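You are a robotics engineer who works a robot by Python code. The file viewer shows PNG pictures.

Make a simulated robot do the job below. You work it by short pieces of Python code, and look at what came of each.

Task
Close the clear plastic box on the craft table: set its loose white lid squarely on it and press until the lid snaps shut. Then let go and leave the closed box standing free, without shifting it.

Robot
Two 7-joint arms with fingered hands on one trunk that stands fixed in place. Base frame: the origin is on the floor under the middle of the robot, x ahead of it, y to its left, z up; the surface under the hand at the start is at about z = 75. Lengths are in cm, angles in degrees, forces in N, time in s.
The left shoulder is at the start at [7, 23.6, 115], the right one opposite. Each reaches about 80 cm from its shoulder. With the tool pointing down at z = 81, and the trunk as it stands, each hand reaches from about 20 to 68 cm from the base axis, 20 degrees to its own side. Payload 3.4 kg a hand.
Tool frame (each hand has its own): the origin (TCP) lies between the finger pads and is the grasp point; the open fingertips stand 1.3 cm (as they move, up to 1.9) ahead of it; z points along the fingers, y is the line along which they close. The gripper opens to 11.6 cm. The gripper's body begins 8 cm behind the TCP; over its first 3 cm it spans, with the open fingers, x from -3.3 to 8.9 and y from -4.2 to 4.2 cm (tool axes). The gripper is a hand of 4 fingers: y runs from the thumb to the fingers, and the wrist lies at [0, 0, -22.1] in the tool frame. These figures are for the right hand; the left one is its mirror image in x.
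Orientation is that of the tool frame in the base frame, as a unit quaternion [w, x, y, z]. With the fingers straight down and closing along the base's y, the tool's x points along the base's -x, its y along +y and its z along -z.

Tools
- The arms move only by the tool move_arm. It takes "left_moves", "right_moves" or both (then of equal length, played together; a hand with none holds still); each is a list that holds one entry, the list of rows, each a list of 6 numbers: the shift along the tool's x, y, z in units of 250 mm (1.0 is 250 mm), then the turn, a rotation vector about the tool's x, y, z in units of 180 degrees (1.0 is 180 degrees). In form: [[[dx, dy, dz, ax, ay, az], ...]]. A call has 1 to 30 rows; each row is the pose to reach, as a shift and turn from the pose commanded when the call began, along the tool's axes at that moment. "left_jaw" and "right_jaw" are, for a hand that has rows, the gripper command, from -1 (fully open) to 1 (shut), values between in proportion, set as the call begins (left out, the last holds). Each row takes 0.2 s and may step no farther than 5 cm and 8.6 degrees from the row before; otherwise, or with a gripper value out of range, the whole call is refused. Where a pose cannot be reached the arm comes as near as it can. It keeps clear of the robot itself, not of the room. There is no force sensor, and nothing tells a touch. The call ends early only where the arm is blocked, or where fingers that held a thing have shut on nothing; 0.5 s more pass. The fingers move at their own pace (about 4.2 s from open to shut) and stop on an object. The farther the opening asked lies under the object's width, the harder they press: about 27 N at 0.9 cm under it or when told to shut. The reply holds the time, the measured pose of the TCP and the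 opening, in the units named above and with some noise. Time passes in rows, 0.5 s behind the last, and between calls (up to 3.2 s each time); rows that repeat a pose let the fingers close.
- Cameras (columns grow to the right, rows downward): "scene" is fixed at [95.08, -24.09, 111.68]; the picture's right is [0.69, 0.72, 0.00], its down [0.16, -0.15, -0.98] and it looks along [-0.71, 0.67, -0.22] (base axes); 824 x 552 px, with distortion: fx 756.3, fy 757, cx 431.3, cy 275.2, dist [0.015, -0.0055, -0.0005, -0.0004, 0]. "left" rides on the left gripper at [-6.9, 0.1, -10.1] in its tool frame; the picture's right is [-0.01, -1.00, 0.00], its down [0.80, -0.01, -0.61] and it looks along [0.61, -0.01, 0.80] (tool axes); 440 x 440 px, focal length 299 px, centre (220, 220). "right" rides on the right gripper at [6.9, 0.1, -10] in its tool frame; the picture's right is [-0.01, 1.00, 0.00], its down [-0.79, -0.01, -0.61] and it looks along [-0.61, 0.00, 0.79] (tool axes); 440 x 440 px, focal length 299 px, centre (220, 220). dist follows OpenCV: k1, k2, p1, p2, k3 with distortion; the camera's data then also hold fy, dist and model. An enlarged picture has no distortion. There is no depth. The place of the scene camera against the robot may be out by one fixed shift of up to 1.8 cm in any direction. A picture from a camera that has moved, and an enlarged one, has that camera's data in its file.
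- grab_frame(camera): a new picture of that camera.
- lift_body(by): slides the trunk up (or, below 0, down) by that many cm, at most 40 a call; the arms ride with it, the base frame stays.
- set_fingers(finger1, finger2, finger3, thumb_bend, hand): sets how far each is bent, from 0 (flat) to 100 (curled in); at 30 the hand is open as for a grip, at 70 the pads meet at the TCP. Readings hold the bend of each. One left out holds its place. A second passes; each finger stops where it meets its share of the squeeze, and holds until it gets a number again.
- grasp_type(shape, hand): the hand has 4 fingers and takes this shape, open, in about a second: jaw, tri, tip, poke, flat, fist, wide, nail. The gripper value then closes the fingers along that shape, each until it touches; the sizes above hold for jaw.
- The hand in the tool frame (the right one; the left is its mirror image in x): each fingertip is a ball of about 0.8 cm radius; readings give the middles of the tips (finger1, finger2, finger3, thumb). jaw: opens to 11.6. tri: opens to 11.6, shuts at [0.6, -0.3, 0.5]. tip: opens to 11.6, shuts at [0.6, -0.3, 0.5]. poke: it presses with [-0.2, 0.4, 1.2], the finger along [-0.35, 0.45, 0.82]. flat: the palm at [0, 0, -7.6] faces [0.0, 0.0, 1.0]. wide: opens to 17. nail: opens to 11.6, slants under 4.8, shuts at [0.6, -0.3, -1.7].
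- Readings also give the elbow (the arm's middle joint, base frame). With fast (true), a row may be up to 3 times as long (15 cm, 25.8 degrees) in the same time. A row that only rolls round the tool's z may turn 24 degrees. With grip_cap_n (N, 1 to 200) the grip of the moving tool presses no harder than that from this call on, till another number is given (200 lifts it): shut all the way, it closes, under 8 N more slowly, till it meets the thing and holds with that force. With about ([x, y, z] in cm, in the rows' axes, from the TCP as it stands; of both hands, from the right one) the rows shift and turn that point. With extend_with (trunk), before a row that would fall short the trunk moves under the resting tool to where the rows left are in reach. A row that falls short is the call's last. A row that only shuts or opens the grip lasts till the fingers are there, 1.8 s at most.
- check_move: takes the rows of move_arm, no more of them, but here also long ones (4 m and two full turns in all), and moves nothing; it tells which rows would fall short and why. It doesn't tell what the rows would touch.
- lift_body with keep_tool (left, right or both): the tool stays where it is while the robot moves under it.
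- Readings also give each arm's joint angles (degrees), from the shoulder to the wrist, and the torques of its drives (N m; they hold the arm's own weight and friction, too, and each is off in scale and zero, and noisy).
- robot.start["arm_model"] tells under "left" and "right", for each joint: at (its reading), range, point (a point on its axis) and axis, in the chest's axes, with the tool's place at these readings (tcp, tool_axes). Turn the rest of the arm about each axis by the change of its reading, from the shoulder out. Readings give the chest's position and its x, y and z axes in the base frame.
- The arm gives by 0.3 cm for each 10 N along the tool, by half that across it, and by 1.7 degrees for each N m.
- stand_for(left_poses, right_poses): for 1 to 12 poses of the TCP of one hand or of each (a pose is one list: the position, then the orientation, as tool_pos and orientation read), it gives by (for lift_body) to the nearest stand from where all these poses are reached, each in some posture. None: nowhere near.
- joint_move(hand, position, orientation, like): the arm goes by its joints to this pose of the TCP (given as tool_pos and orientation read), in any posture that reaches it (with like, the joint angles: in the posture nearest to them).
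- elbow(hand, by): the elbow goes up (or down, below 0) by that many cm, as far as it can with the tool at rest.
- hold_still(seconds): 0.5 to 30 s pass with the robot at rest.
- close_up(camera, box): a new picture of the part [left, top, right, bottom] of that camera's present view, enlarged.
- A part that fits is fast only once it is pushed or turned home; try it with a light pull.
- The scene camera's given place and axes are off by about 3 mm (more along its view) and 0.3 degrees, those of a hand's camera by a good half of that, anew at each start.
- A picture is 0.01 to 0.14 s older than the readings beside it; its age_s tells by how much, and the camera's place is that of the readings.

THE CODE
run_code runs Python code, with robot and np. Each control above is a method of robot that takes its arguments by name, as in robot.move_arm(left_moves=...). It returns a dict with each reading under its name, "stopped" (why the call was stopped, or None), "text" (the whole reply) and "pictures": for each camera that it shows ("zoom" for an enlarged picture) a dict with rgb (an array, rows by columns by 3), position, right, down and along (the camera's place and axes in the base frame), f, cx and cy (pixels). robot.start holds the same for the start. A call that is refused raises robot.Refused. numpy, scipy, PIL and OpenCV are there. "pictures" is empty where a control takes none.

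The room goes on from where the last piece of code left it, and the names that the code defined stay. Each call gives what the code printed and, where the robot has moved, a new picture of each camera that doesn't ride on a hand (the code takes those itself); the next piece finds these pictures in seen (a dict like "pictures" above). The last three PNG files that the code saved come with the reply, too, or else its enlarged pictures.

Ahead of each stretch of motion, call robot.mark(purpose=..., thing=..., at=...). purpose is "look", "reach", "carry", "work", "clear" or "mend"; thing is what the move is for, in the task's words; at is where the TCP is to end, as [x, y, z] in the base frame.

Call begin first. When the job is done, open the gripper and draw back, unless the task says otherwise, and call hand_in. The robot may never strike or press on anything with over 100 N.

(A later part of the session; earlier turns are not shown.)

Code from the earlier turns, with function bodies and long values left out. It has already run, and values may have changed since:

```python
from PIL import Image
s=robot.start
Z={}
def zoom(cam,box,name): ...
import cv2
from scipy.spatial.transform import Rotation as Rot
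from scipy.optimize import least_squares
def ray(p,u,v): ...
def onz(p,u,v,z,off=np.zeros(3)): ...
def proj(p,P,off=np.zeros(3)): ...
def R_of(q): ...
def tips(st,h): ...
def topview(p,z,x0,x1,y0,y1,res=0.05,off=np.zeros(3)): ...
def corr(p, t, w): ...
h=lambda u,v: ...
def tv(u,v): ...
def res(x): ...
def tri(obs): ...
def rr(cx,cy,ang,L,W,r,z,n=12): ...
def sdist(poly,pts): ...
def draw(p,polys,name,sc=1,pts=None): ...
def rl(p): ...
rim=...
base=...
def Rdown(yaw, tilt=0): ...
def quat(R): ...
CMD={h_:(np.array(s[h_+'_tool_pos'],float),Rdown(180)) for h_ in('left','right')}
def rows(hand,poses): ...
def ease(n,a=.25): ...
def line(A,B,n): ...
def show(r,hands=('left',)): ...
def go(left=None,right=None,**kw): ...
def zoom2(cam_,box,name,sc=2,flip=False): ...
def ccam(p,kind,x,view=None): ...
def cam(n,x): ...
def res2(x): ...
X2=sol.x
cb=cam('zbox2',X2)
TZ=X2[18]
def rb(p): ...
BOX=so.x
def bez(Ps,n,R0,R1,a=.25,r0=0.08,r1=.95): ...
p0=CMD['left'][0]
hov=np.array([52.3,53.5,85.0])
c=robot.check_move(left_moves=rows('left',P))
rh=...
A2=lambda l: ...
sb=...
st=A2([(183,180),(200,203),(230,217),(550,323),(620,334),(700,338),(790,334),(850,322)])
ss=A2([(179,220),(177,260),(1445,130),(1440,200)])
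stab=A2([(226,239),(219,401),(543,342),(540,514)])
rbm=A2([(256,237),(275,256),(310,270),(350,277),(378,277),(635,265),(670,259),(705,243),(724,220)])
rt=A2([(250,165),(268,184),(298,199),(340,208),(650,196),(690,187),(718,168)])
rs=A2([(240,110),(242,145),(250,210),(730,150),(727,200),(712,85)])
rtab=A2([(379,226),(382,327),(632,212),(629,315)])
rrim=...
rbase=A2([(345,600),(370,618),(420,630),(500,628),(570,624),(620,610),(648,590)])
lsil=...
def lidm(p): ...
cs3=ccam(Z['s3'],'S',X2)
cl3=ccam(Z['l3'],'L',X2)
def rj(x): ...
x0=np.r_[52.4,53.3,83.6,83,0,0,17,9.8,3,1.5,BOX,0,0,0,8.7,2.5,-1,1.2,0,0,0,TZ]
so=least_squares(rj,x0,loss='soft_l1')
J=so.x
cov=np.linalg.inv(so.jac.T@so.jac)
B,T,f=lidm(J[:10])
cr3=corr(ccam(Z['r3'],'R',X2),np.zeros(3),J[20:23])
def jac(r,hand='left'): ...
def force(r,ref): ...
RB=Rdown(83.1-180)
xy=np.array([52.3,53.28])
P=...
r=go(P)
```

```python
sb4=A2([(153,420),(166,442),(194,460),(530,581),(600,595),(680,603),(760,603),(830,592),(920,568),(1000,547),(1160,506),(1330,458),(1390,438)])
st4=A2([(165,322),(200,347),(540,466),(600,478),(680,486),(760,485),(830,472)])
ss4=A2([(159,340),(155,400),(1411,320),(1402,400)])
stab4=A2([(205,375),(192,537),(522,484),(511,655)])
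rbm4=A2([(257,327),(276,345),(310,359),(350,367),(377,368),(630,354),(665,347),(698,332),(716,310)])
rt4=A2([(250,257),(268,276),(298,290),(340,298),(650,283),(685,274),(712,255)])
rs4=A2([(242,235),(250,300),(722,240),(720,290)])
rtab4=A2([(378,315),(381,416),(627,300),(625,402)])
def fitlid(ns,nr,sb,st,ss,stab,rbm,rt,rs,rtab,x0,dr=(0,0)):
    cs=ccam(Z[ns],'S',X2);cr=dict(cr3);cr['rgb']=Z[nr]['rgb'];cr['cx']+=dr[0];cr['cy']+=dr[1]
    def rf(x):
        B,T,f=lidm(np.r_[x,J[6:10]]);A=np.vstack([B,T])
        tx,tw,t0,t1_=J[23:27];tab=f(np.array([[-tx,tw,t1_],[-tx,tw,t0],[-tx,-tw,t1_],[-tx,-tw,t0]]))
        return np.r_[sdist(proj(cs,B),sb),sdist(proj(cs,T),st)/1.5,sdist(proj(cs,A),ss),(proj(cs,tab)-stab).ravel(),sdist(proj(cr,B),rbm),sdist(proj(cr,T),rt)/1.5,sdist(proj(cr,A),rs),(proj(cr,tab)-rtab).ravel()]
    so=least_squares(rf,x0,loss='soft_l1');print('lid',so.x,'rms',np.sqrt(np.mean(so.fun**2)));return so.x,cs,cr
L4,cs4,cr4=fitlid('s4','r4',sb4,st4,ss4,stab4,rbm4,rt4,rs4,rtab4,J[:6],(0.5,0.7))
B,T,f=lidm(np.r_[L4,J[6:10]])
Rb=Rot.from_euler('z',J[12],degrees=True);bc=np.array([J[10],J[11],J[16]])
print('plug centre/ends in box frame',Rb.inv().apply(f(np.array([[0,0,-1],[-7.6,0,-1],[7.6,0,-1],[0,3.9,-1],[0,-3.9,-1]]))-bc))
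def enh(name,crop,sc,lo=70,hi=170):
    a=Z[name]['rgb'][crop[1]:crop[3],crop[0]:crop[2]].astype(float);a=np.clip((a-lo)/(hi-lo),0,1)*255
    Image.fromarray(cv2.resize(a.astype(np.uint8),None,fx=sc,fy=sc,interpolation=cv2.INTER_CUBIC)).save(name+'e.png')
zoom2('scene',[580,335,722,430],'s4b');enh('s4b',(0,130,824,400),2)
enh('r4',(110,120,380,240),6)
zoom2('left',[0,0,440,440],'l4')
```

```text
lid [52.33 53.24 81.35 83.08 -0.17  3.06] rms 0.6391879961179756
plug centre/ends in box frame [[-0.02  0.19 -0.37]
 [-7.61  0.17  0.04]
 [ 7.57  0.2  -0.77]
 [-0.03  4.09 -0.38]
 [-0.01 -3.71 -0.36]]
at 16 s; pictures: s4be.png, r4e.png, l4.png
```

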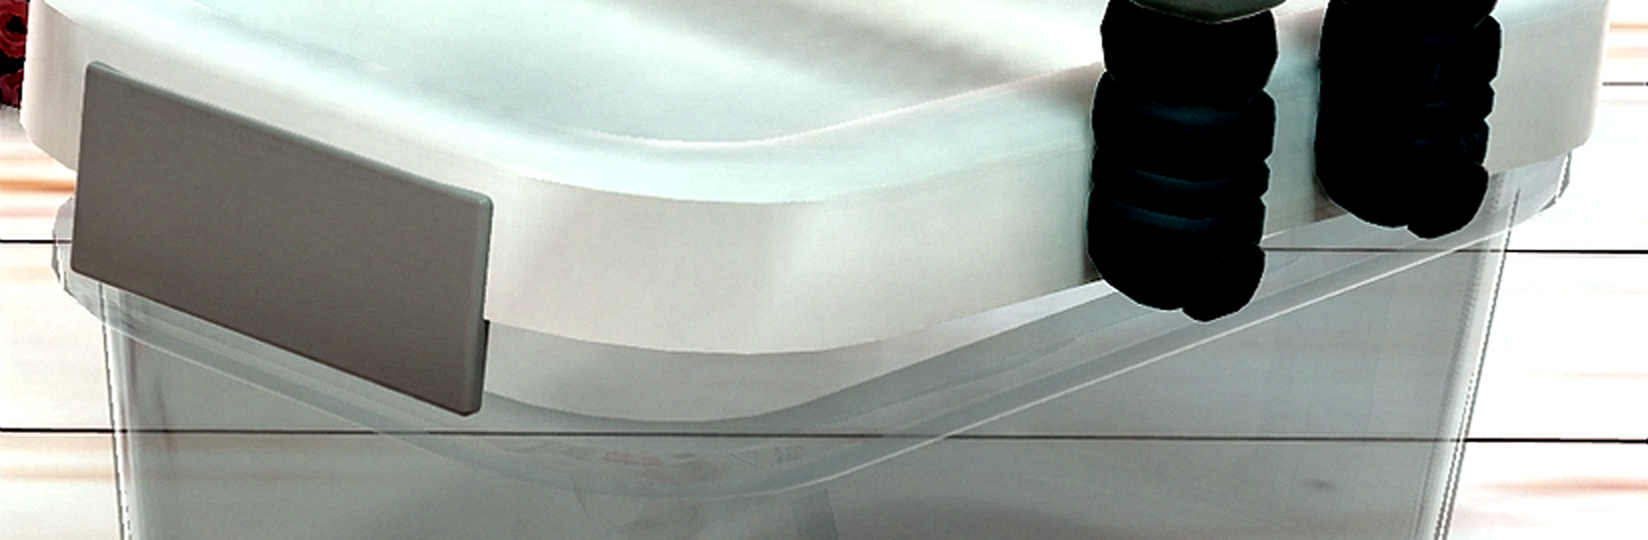

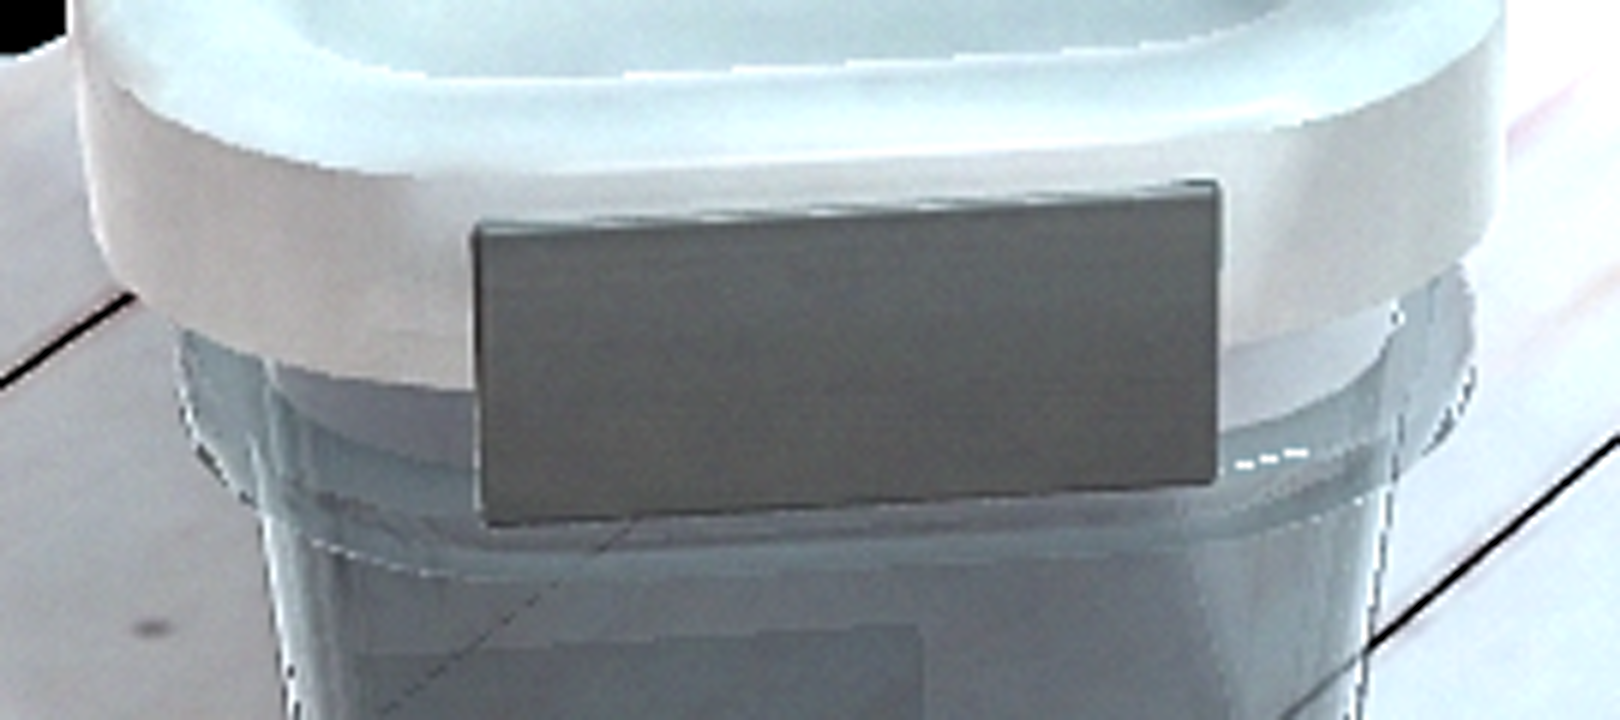

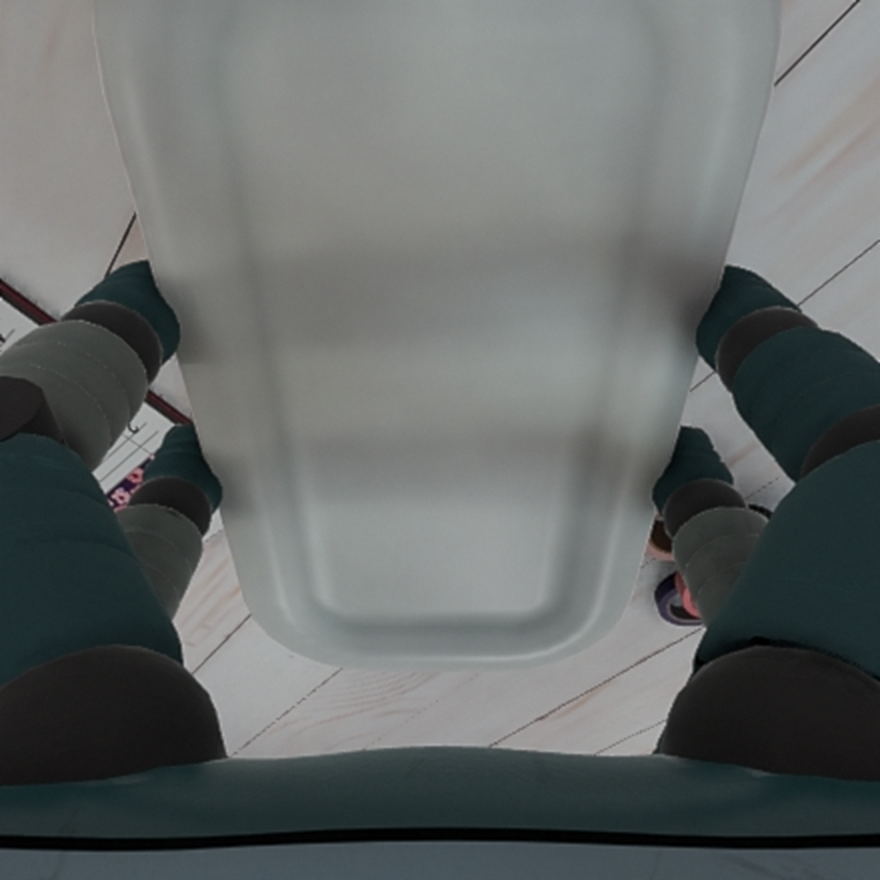

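```python
robot.mark(purpose='mend',thing='white lid',at=[52.35,53.0,83.0])
r=go([(np.r_[52.3,53.28,82.65],RB),(np.r_[52.3,53.24,82.85],RB),(np.r_[52.3,53.18,82.85],RB)]);show(r);print('F',force(r,rh));r5=r
zoom2('right',[190,232,264,306],'r5',flip=True)
zoom2('scene',[565,322,745,442],'s5',sc=2)
zoom2('left',[0,0,440,440],'l5')
```

```text
t 17.0 stopped None
  left tool_pos [52.26, 53.08, 83.0]
  left orientation [-0.003, -0.663, 0.749, -0.004]
  left gripper_width 9.14
  left bend [38.0, 39.0, 39.0, 39.0]
  left fingertips [[-1.85, 5.41, 0.51], [1.88, 5.38, 0.45], [1.8, -5.32, 0.42], [-1.89, -5.28, 0.52]]
  left joint angles [60.8, 56.4, -56.4, 50.1, -106.9, 86.3, -17.5]
  left joint torques [11.67, 6.66, 2.43, 0.98, -0.38, 0.03, 0.02]
  left elbow [22.77, 44.89, 108.18]
  cmd [52.3  53.18 82.85] rot err [0.11 0.56 0.07]
  chest [0.25, 0.01, 114.97]
F [ 0.13  0.81 -4.28]
at 17 s; pictures: scene, r5.png, s5.png, l5.png
```

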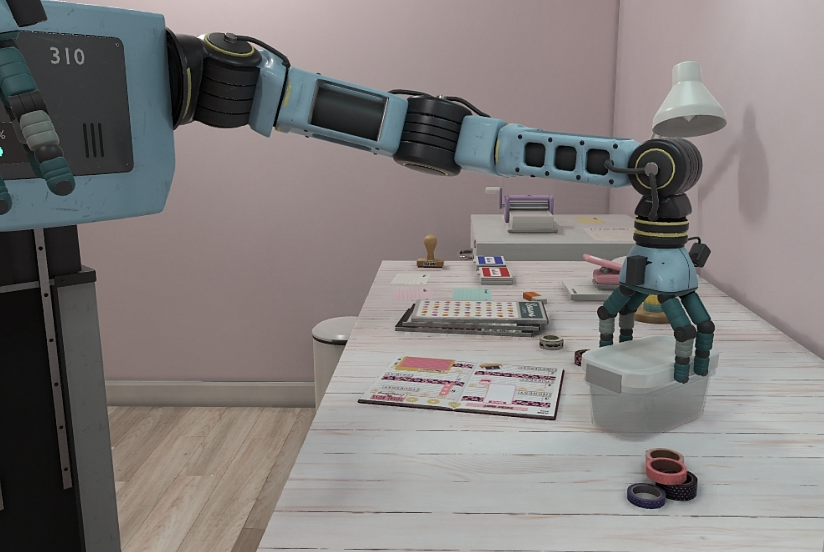

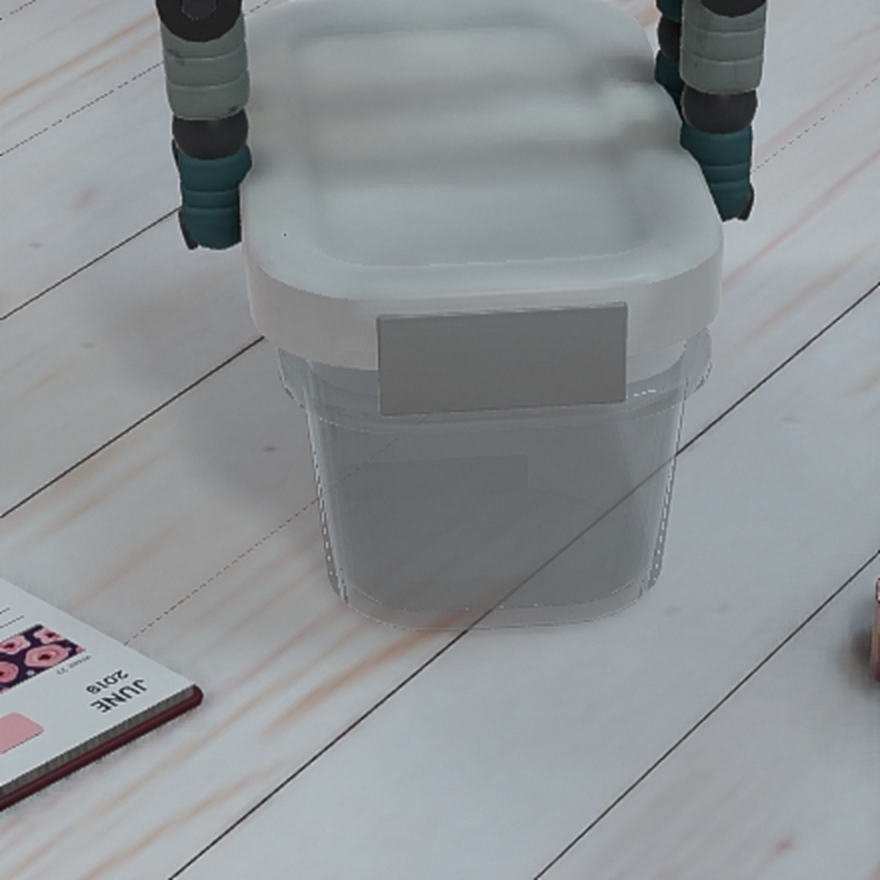

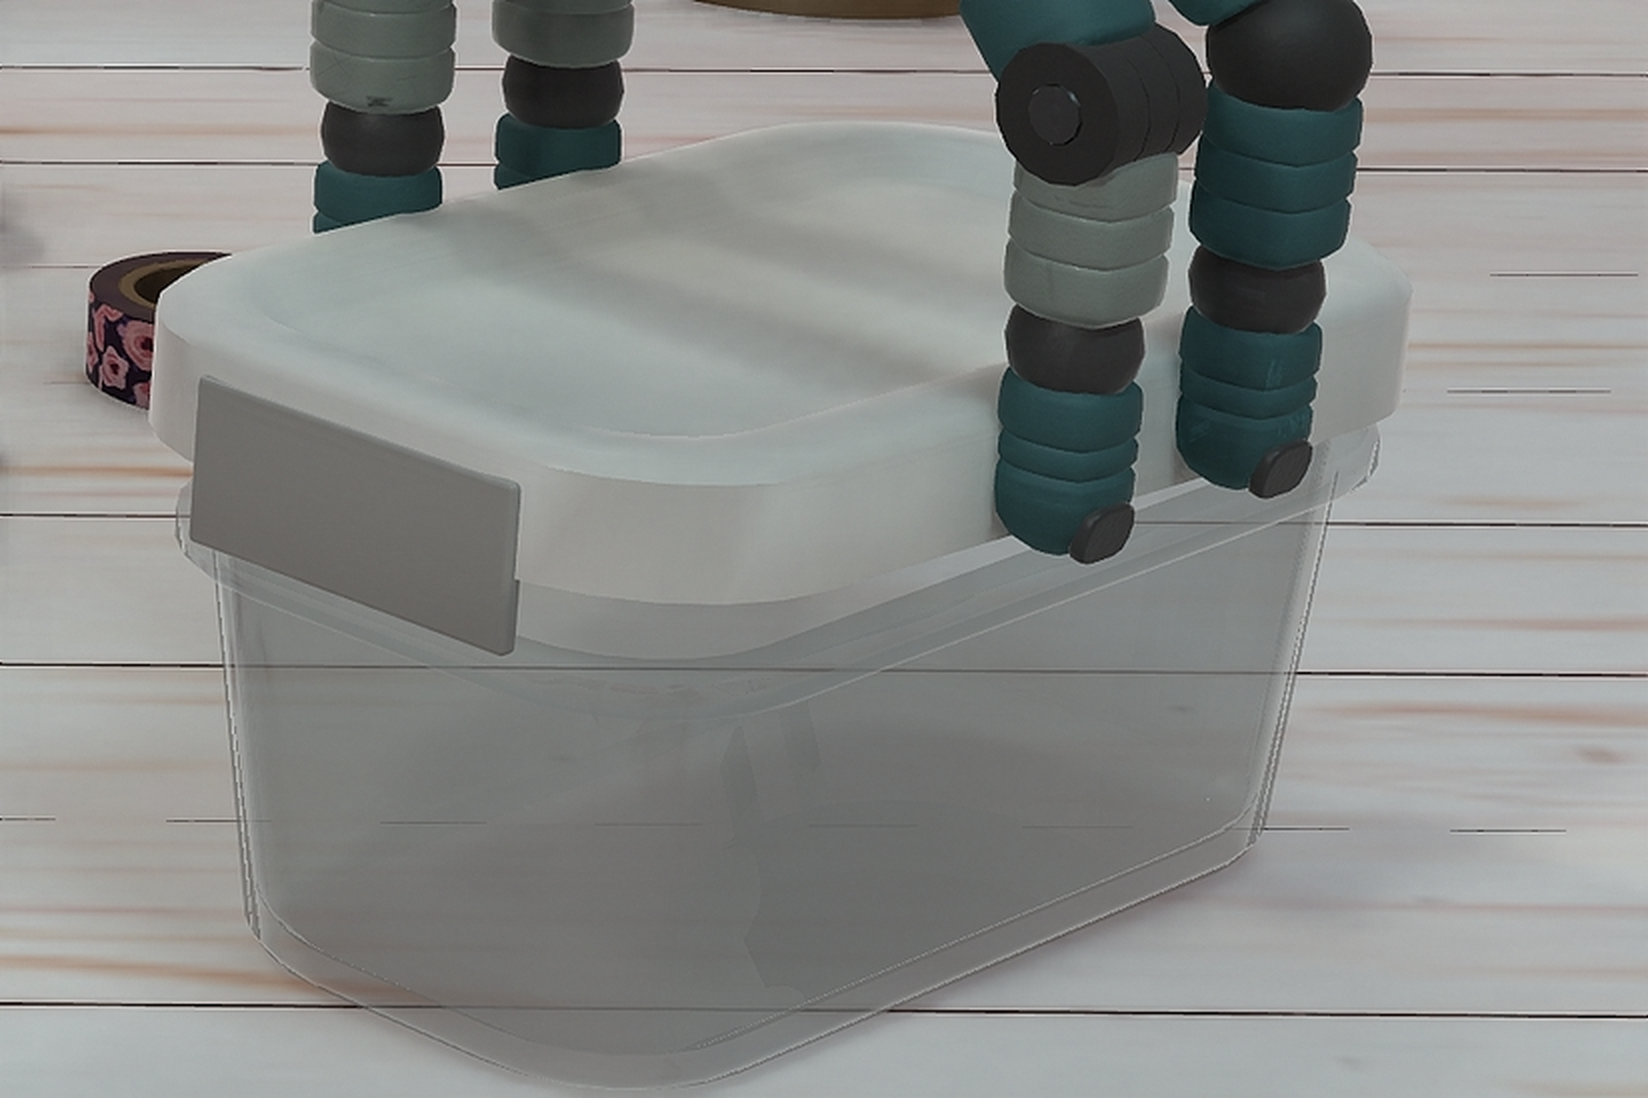

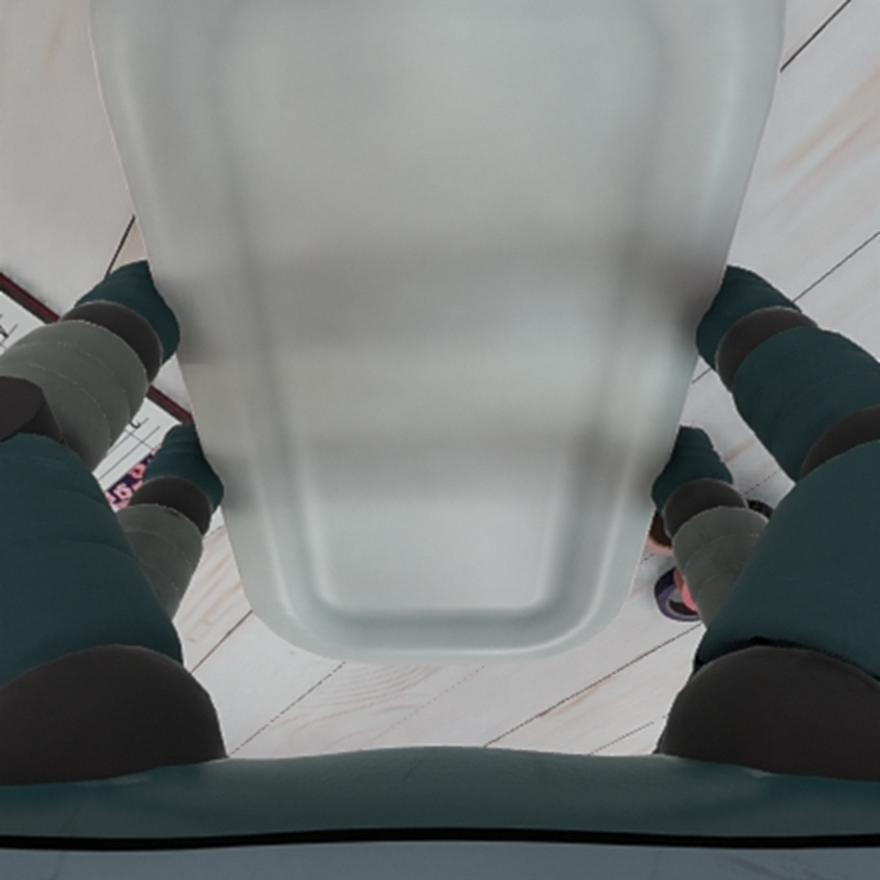

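```python
from scipy.ndimage import map_coordinates,gaussian_filter
def track(na,nb,uv,w=10,search=14):
    a=cv2.cvtColor(Z[na]['rgb'],cv2.COLOR_RGB2GRAY).astype(np.float32);b=cv2.cvtColor(Z[nb]['rgb'],cv2.COLOR_RGB2GRAY).astype(np.float32)
    a=gaussian_filter(a,.7);b=gaussian_filter(b,.7)
    u,v=map(int,uv);T=a[v-w:v+w+1,u-w:u+w+1]
    y0=max(0,v-w-search);x0=max(0,u-w-search)
    S=b[y0:v+w+1+search,x0:u+w+1+search]
    m=cv2.matchTemplate(S,T,cv2.TM_CCOEFF_NORMED);j,i=np.unravel_index(m.argmax(),m.shape)
    sub=lambda l,c,r_:0.5*(l-r_)/(l-2*c+r_)
    di=sub(m[j,i-1],m[j,i],m[j,i+1]) if 0<i<m.shape[1]-1 else 0;dj=sub(m[j-1,i],m[j,i],m[j+1,i]) if 0<j<m.shape[0]-1 else 0
    return np.array([x0+i+di+w-u,y0+j+dj+w-v,m.max()])
for n in['s4','s5']:
    print(n,'box L,R',track('s3',n,(130,466)),track('s3',n,(625,425)))
for n in['r4','r5']:
    print(n,'box L,R, planner',track('r3',n,(171,296)),track('r3',n,(325,292)),track('r3',n,(92,346)))
print('tab',[track('s4','s5',uv,7) for uv in stab4],[track('r4','r5',uv,7) for uv in rtab4],track('s4','s5',(700,150),10,20))
Image.fromarray(np.vstack([Z[n]['rgb'][130:380,60:740] for n in['s4','s5']])).resize((1360,1000),Image.LANCZOS).save('cmp.png')
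enh('s5',(60,200,400,380),4,60,170)
```

```text
s4 box L,R [-0.77 -0.09  0.94] [-0.71 -0.65  0.88]
s5 box L,R [-0.24  1.15  0.94] [ 0.25 -3.75  0.85]
r4 box L,R, planner [0.1  0.08 0.97] [0.2  1.48 0.99] [0.78 0.22 0.99]
r5 box L,R, planner [-0.02  0.2   0.99] [-0.06  0.81  1.  ] [0.23 0.19 1.  ]
tab [array([-2.2 ,  1.07,  0.99]), array([-0.87,  0.38,  0.98]), array([-2.33,  1.5 ,  0.98]), array([-0.76,  0.28,  0.95])] [array([-0.15,  0.35,  0.99]), array([-0.26, -0.01,  0.97]), array([0.17, 1.14, 0.99]), array([0.05, 0.15, 0.98])] [ -0.29 -12.13   0.92]
at 17 s; pictures: cmp.png, s5e.png
```

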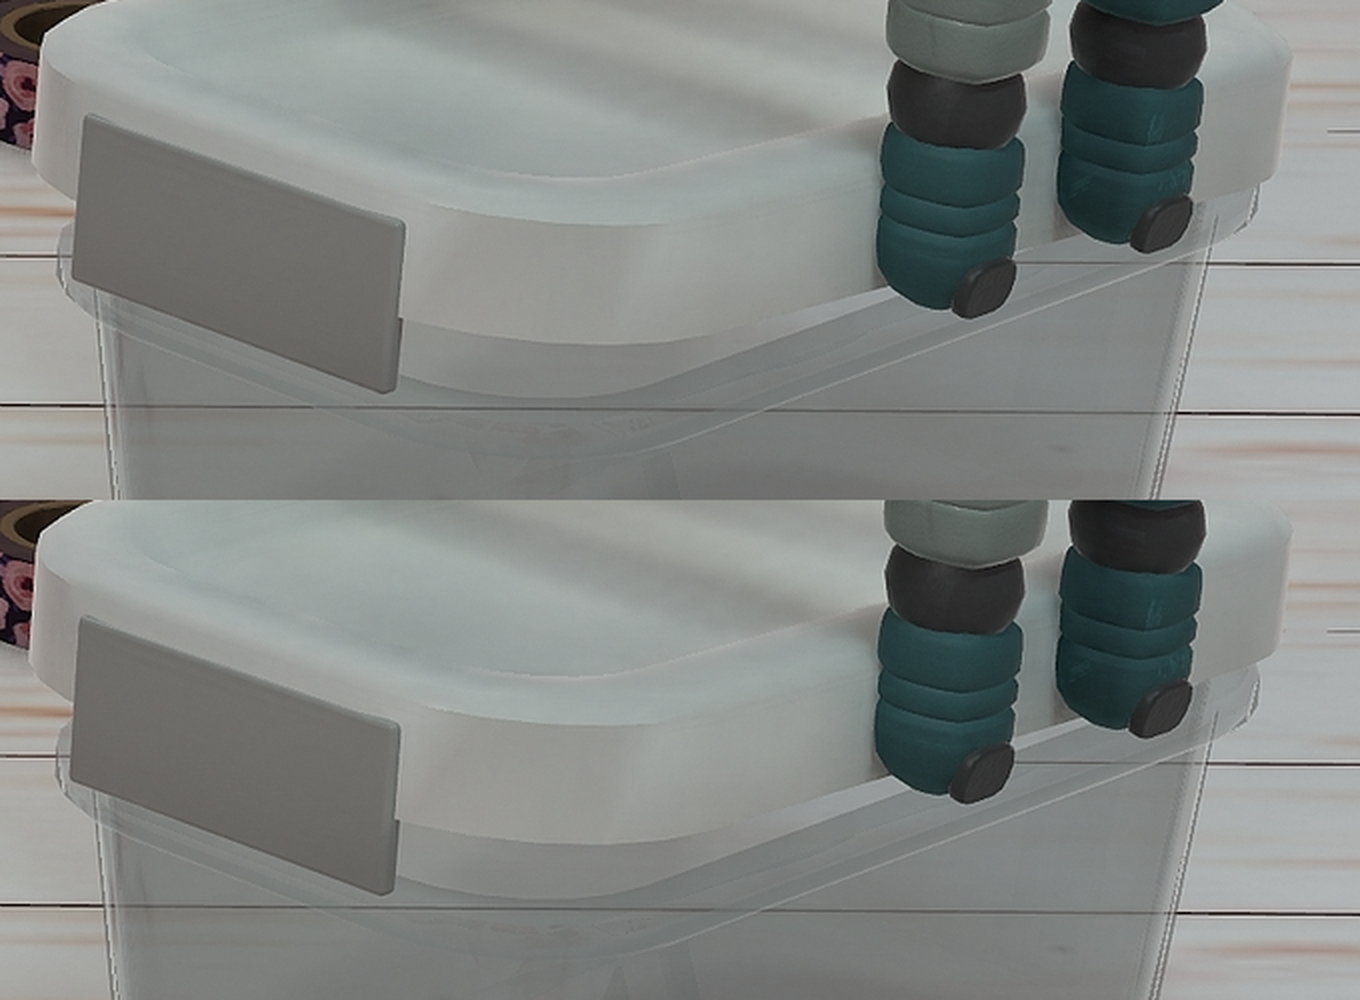

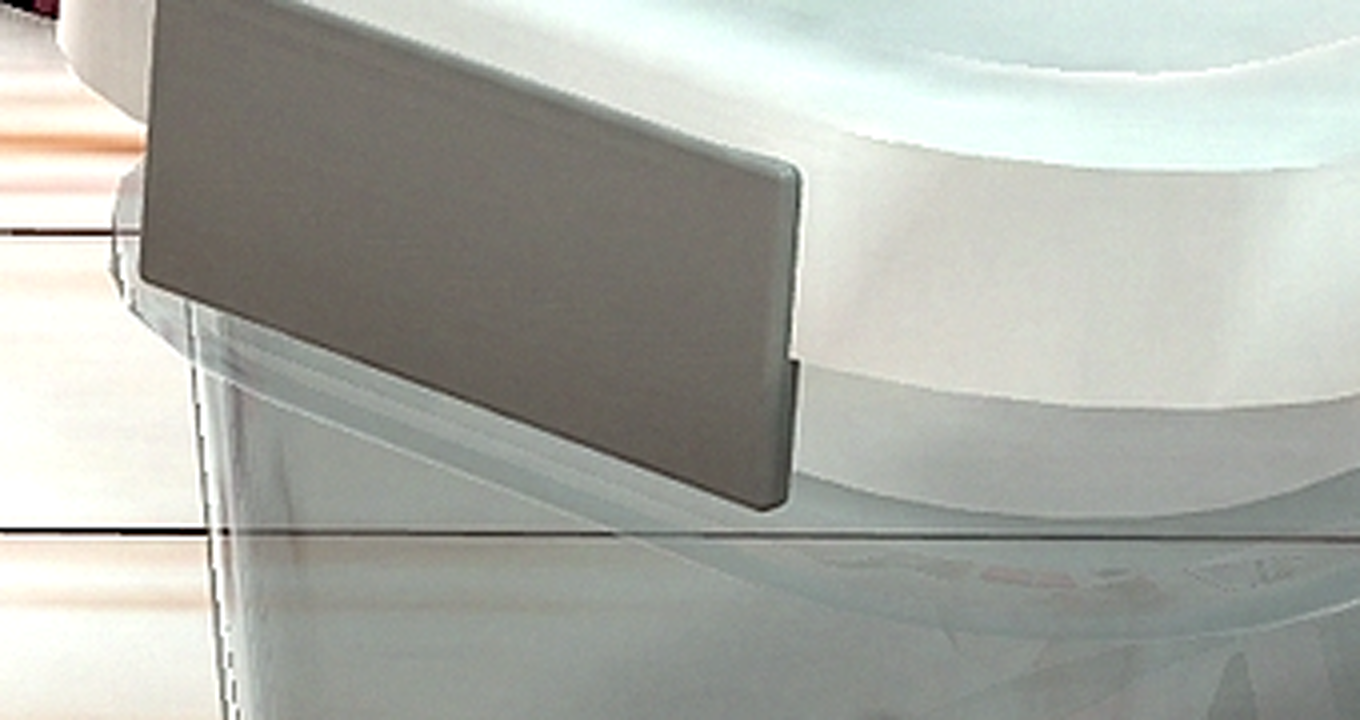

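```python
YAW=83.1-180
robot.mark(purpose='mend',thing='white lid',at=[52.4,53.0,83.1])
r=go([(np.r_[52.33,53.2,82.94],Rdown(YAW,1.6)),(np.r_[52.38,53.21,83.0],Rdown(YAW,2.9))]);show(r);print('F',force(r,rh));r6=r
zoom2('right',[190,232,264,306],'r6',flip=True)
zoom2('scene',[565,322,745,442],'s6',sc=2)
print('box',track('s3','s6',(130,466)),track('s3','s6',(625,425)),track('r3','r6',(171,296)),track('r3','r6',(325,292)),'planner',track('r3','r6',(92,346)))
print('tab',[track('s4','s6',uv,7) for uv in stab4],[track('r4','r6',uv,7) for uv in rtab4],track('s4','s6',(700,150),10,20))
```

```text
t 17.8 stopped None
  left tool_pos [52.3, 53.27, 83.02]
  left orientation [-0.02, -0.663, 0.749, -0.017]
  left gripper_width 9.14
  left bend [38.0, 39.0, 39.0, 39.0]
  left fingertips [[-1.85, 5.41, 0.51], [1.88, 5.38, 0.45], [1.8, -5.32, 0.42], [-1.89, -5.28, 0.52]]
  left joint angles [62.1, 54.7, -55.9, 45.5, -105.9, 87.4, -20.5]
  left joint torques [14.62, 6.3, 3.07, 0.94, -0.04, 0.09, 0.0]
  left elbow [23.27, 44.65, 108.41]
  cmd [52.38 53.21 83.  ] rot err [-0.06  0.11  0.07]
  chest [0.27, 0.23, 115.09]
F [ 0.05 -0.39 -0.02]
box [ 0.08 -0.16  0.98] [0.04 0.84 0.95] [-0.12  0.47  0.99] [-0.02 -0.23  0.99] planner [-0.5  -0.25  0.99]
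tab [array([ 4.01, -4.4 ,  0.99]), array([ 4.45, -5.08,  0.88]), array([ 4.09, -3.51,  0.99]), array([ 4.79, -3.68,  0.86])] [array([ 1.51, -4.47,  0.98]), array([ 1.72, -8.25,  0.76]), array([ 1.8 , -3.13,  0.99]), array([ 1.49, -2.82,  0.93])] [  5.13 -10.     0.94]
at 18 s; pictures: scene, r6.png, s6.png
```

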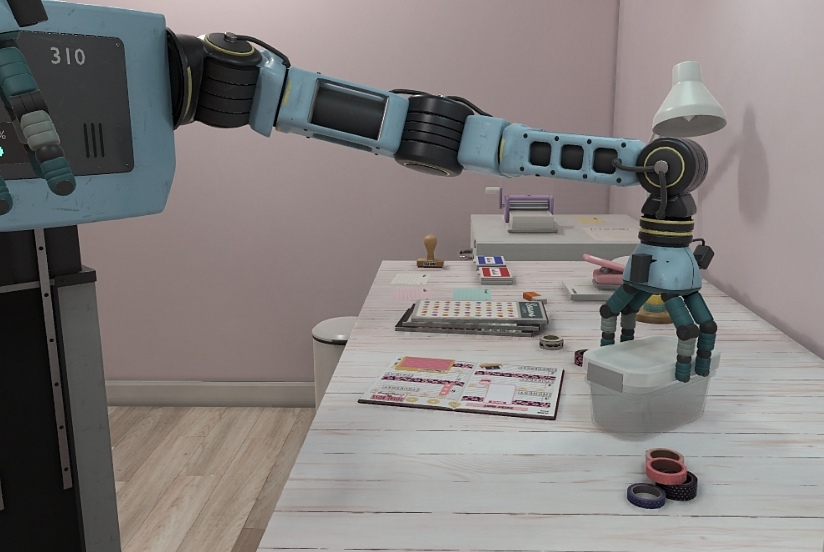

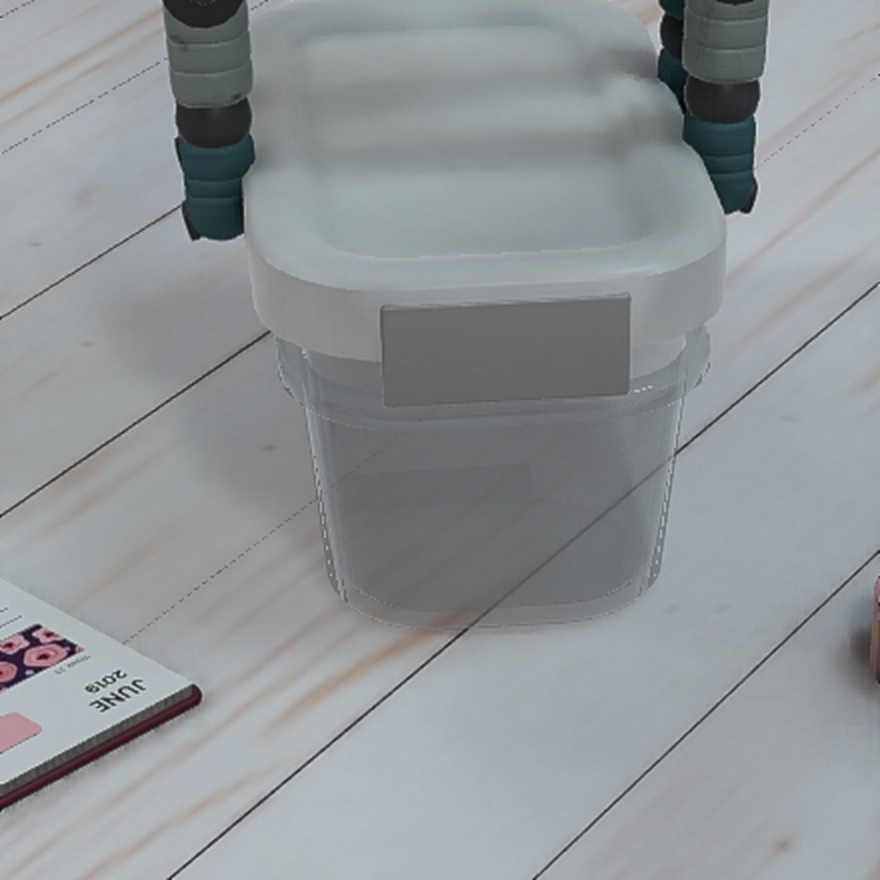

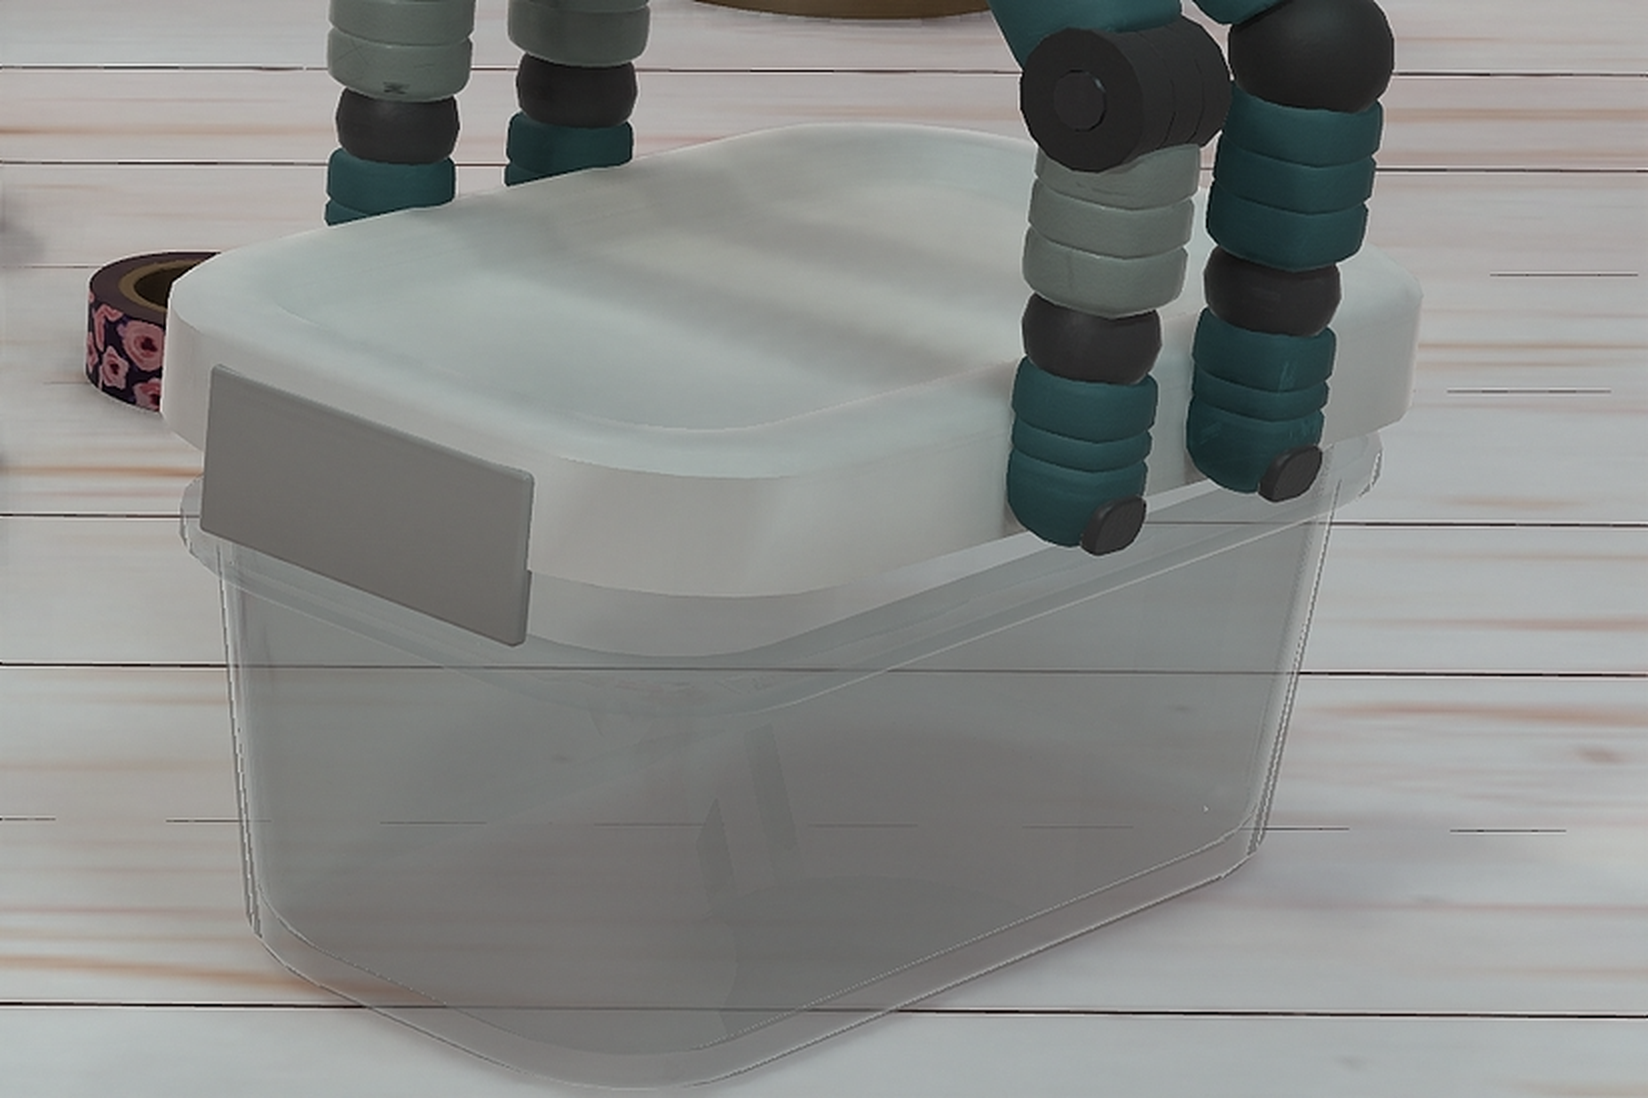

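```python
robot.mark(purpose='carry',thing='white lid',at=[52.35,53.0,83.0])
r=go([(np.r_[52.39,52.99,83.0],Rdown(YAW,2.9))]);show(r);print('F',force(r,rh));r7=r
def look(k,ref='6'):
    zoom2('right',[190,232,264,306],'r'+k,flip=True)
    zoom2('scene',[565,322,745,442],'s'+k,sc=2)
    print('box',track('s3','s'+k,(130,466)),track('s3','s'+k,(625,425)),track('r3','r'+k,(171,296)),track('r3','r'+k,(325,292)),'planner',track('r3','r'+k,(92,346)))
look('7')
print('tab',[track('s4','s7',uv,7) for uv in stab4],[track('r4','r7',uv,7) for uv in rtab4],track('s4','s7',(700,150),10,20))
```

```text
t 18.5 stopped None
  left tool_pos [52.33, 52.83, 83.05]
  left orientation [-0.019, -0.663, 0.749, -0.017]
  left gripper_width 9.14
  left bend [38.0, 39.0, 39.0, 39.0]
  left fingertips [[-1.85, 5.41, 0.51], [1.88, 5.38, 0.45], [1.8, -5.32, 0.42], [-1.89, -5.28, 0.52]]
  left joint angles [61.9, 54.9, -55.9, 46.3, -105.8, 87.4, -19.9]
  left joint torques [13.62, 6.04, 2.97, 1.09, 0.05, 0.0, 0.01]
  left elbow [23.31, 44.61, 108.02]
  cmd [52.39 52.99 83.  ] rot err [0.01 0.02 0.07]
  chest [0.25, 0.23, 115.1]
F [ 0.49 -0.75 -1.66]
box [-0.11  0.97  0.96] [0.12 0.3  0.95] [0.71 1.41 0.97] [0.99 0.19 0.98] planner [0.18 0.21 1.  ]
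tab [array([-0.97, -0.18,  1.  ]), array([0.58, 0.1 , 0.9 ]), array([-0.81,  0.91,  0.99]), array([0.04, 0.21, 0.96])] [array([ 3.89, -0.91,  0.99]), array([ 3.89, -0.81,  0.97]), array([4.37, 0.32, 0.99]), array([ 3.9 , -0.33,  0.91])] [ 1.96 -6.63  0.93]
at 19 s; pictures: scene, r7.png, s7.png
```

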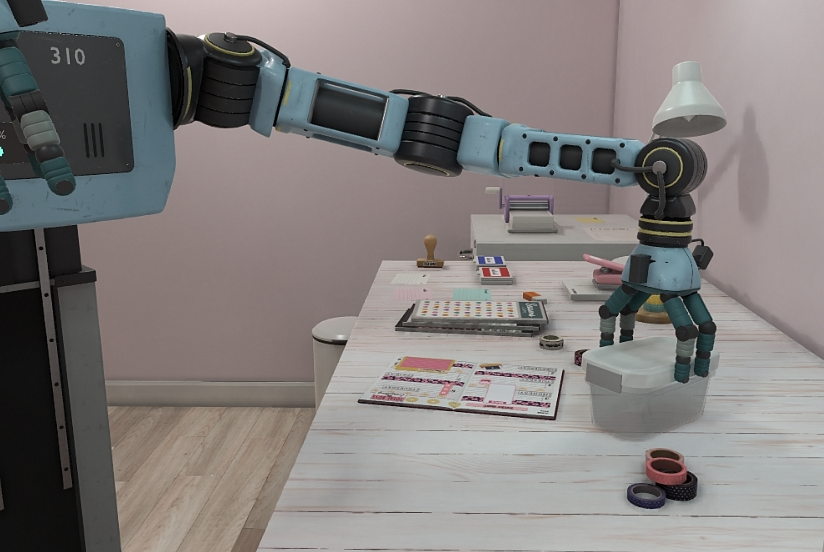

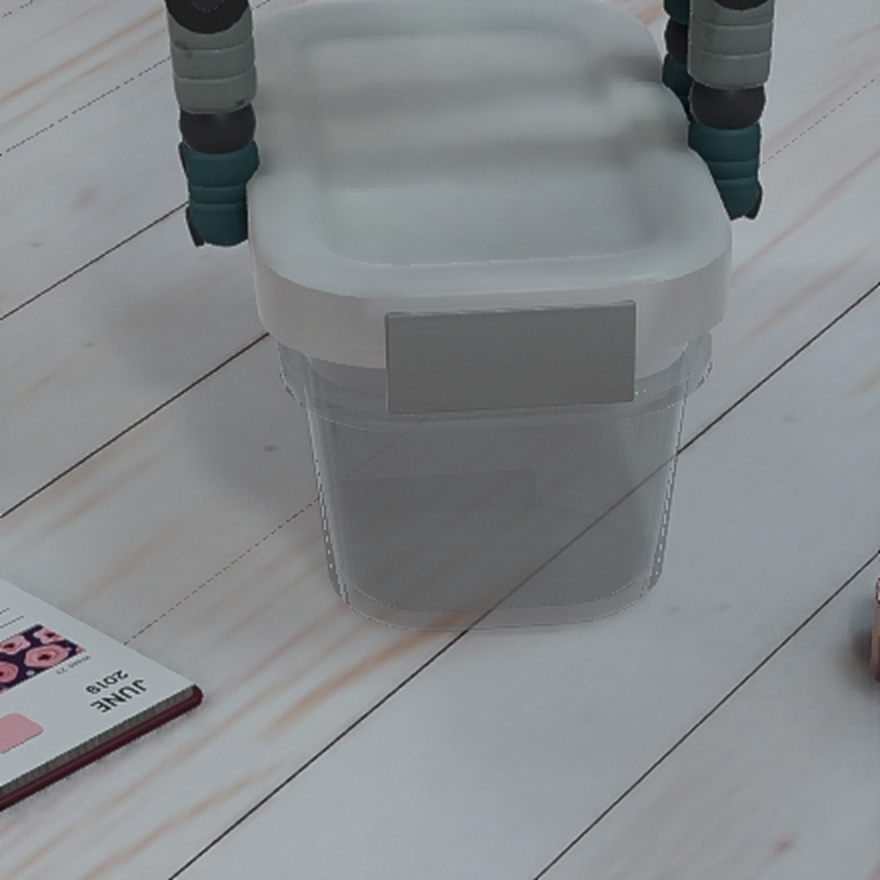

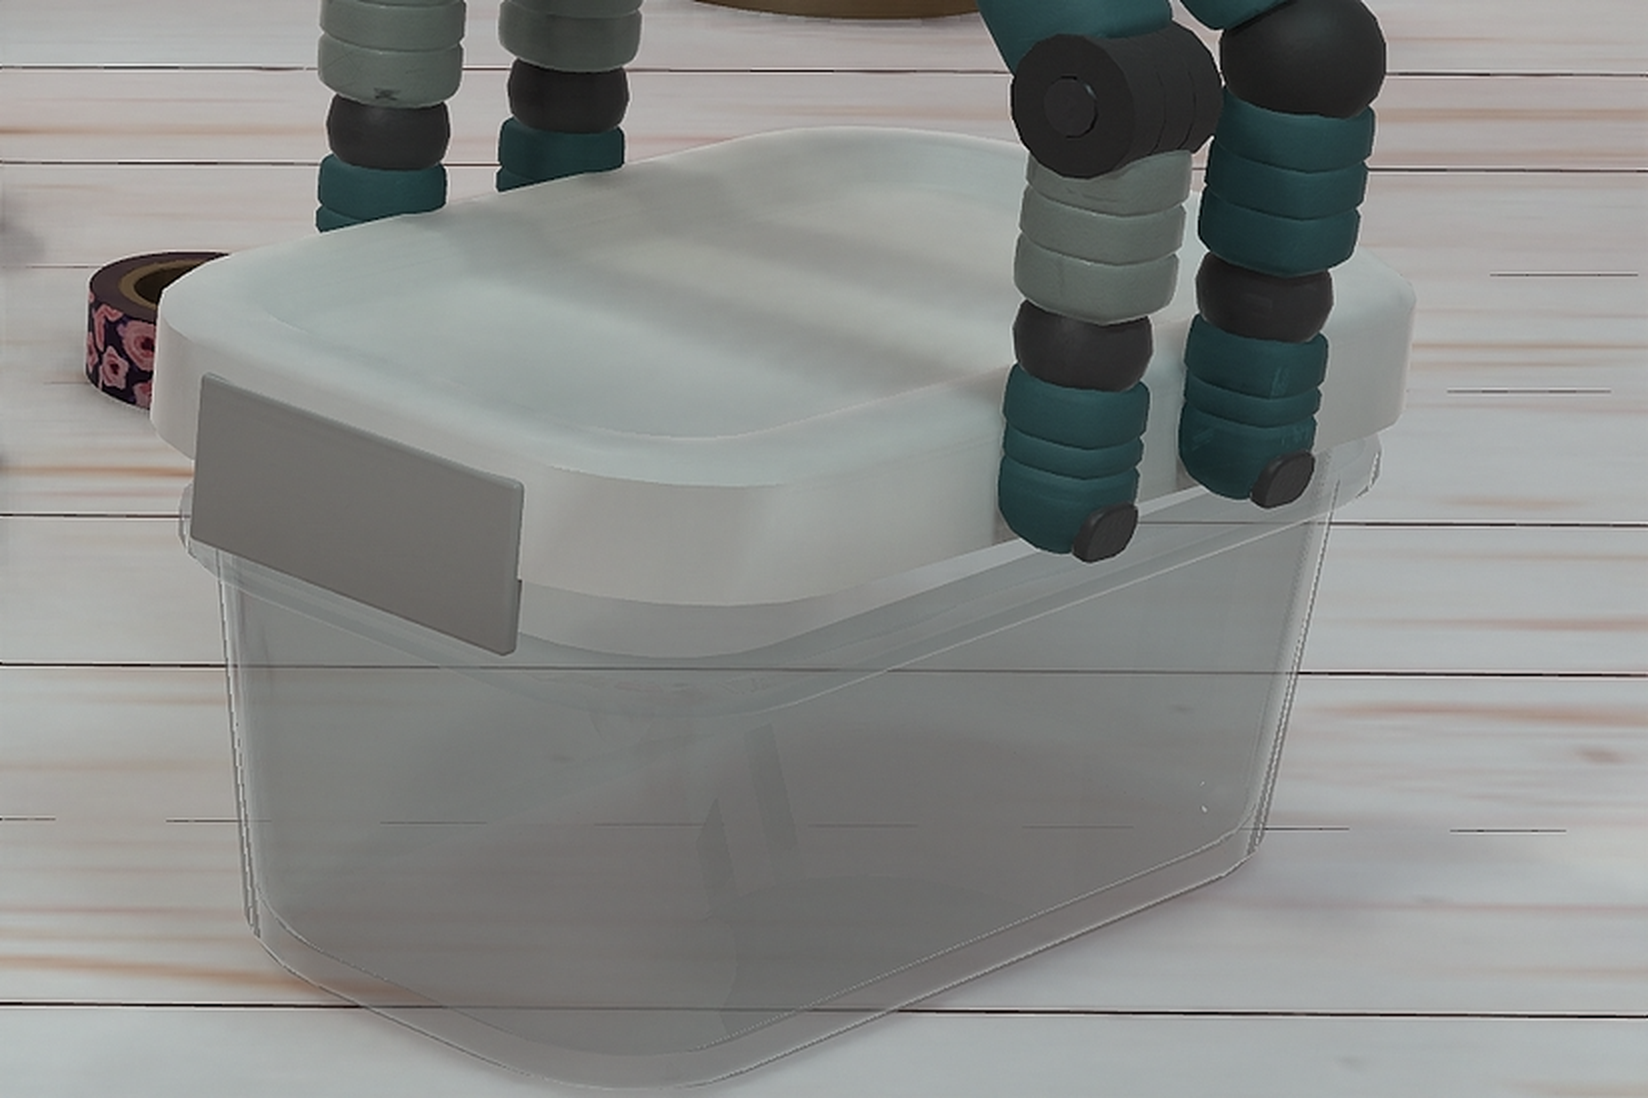

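```python
robot.mark(purpose='carry',thing='white lid',at=[52.35,52.9,82.0])
P=[(np.r_[52.39,52.99,82.75],Rdown(YAW,2.9)),(np.r_[52.40,53.0,82.5],Rdown(YAW,2.5)),(np.r_[52.41,53.02,82.28],Rdown(YAW,1.6)),(np.r_[52.42,53.05,82.08],Rdown(YAW,0.8)),(np.r_[52.42,53.06,81.9],Rdown(YAW,0.5))]
r=go(P);show(r);print('F',force(r,rh));r8=r
look('8')
```

```text
t 19.9 stopped None
  left tool_pos [52.3, 52.84, 82.19]
  left orientation [-0.003, -0.662, 0.749, -0.004]
  left gripper_width 9.14
  left bend [38.0, 39.0, 39.0, 39.0]
  left fingertips [[-1.85, 5.41, 0.51], [1.88, 5.38, 0.45], [1.8, -5.32, 0.42], [-1.89, -5.28, 0.52]]
  left joint angles [60.4, 55.4, -56.6, 48.7, -107.0, 85.3, -17.9]
  left joint torques [9.57, 6.17, 1.78, 0.47, -0.31, 0.09, 0.03]
  left elbow [23.0, 44.94, 107.61]
  cmd [52.42 53.06 81.9 ] rot err [0.11 0.06 0.16]
  chest [0.23, 0.01, 115.0]
F [-0.13  0.56 -8.12]
box [-0.1   1.63  0.94] [-0.69  1.31  0.94] [1.85 2.1  0.97] [1.25 2.27 0.98] planner [1.24 0.44 0.99]
at 20 s; pictures: scene, r8.png, s8.png
```

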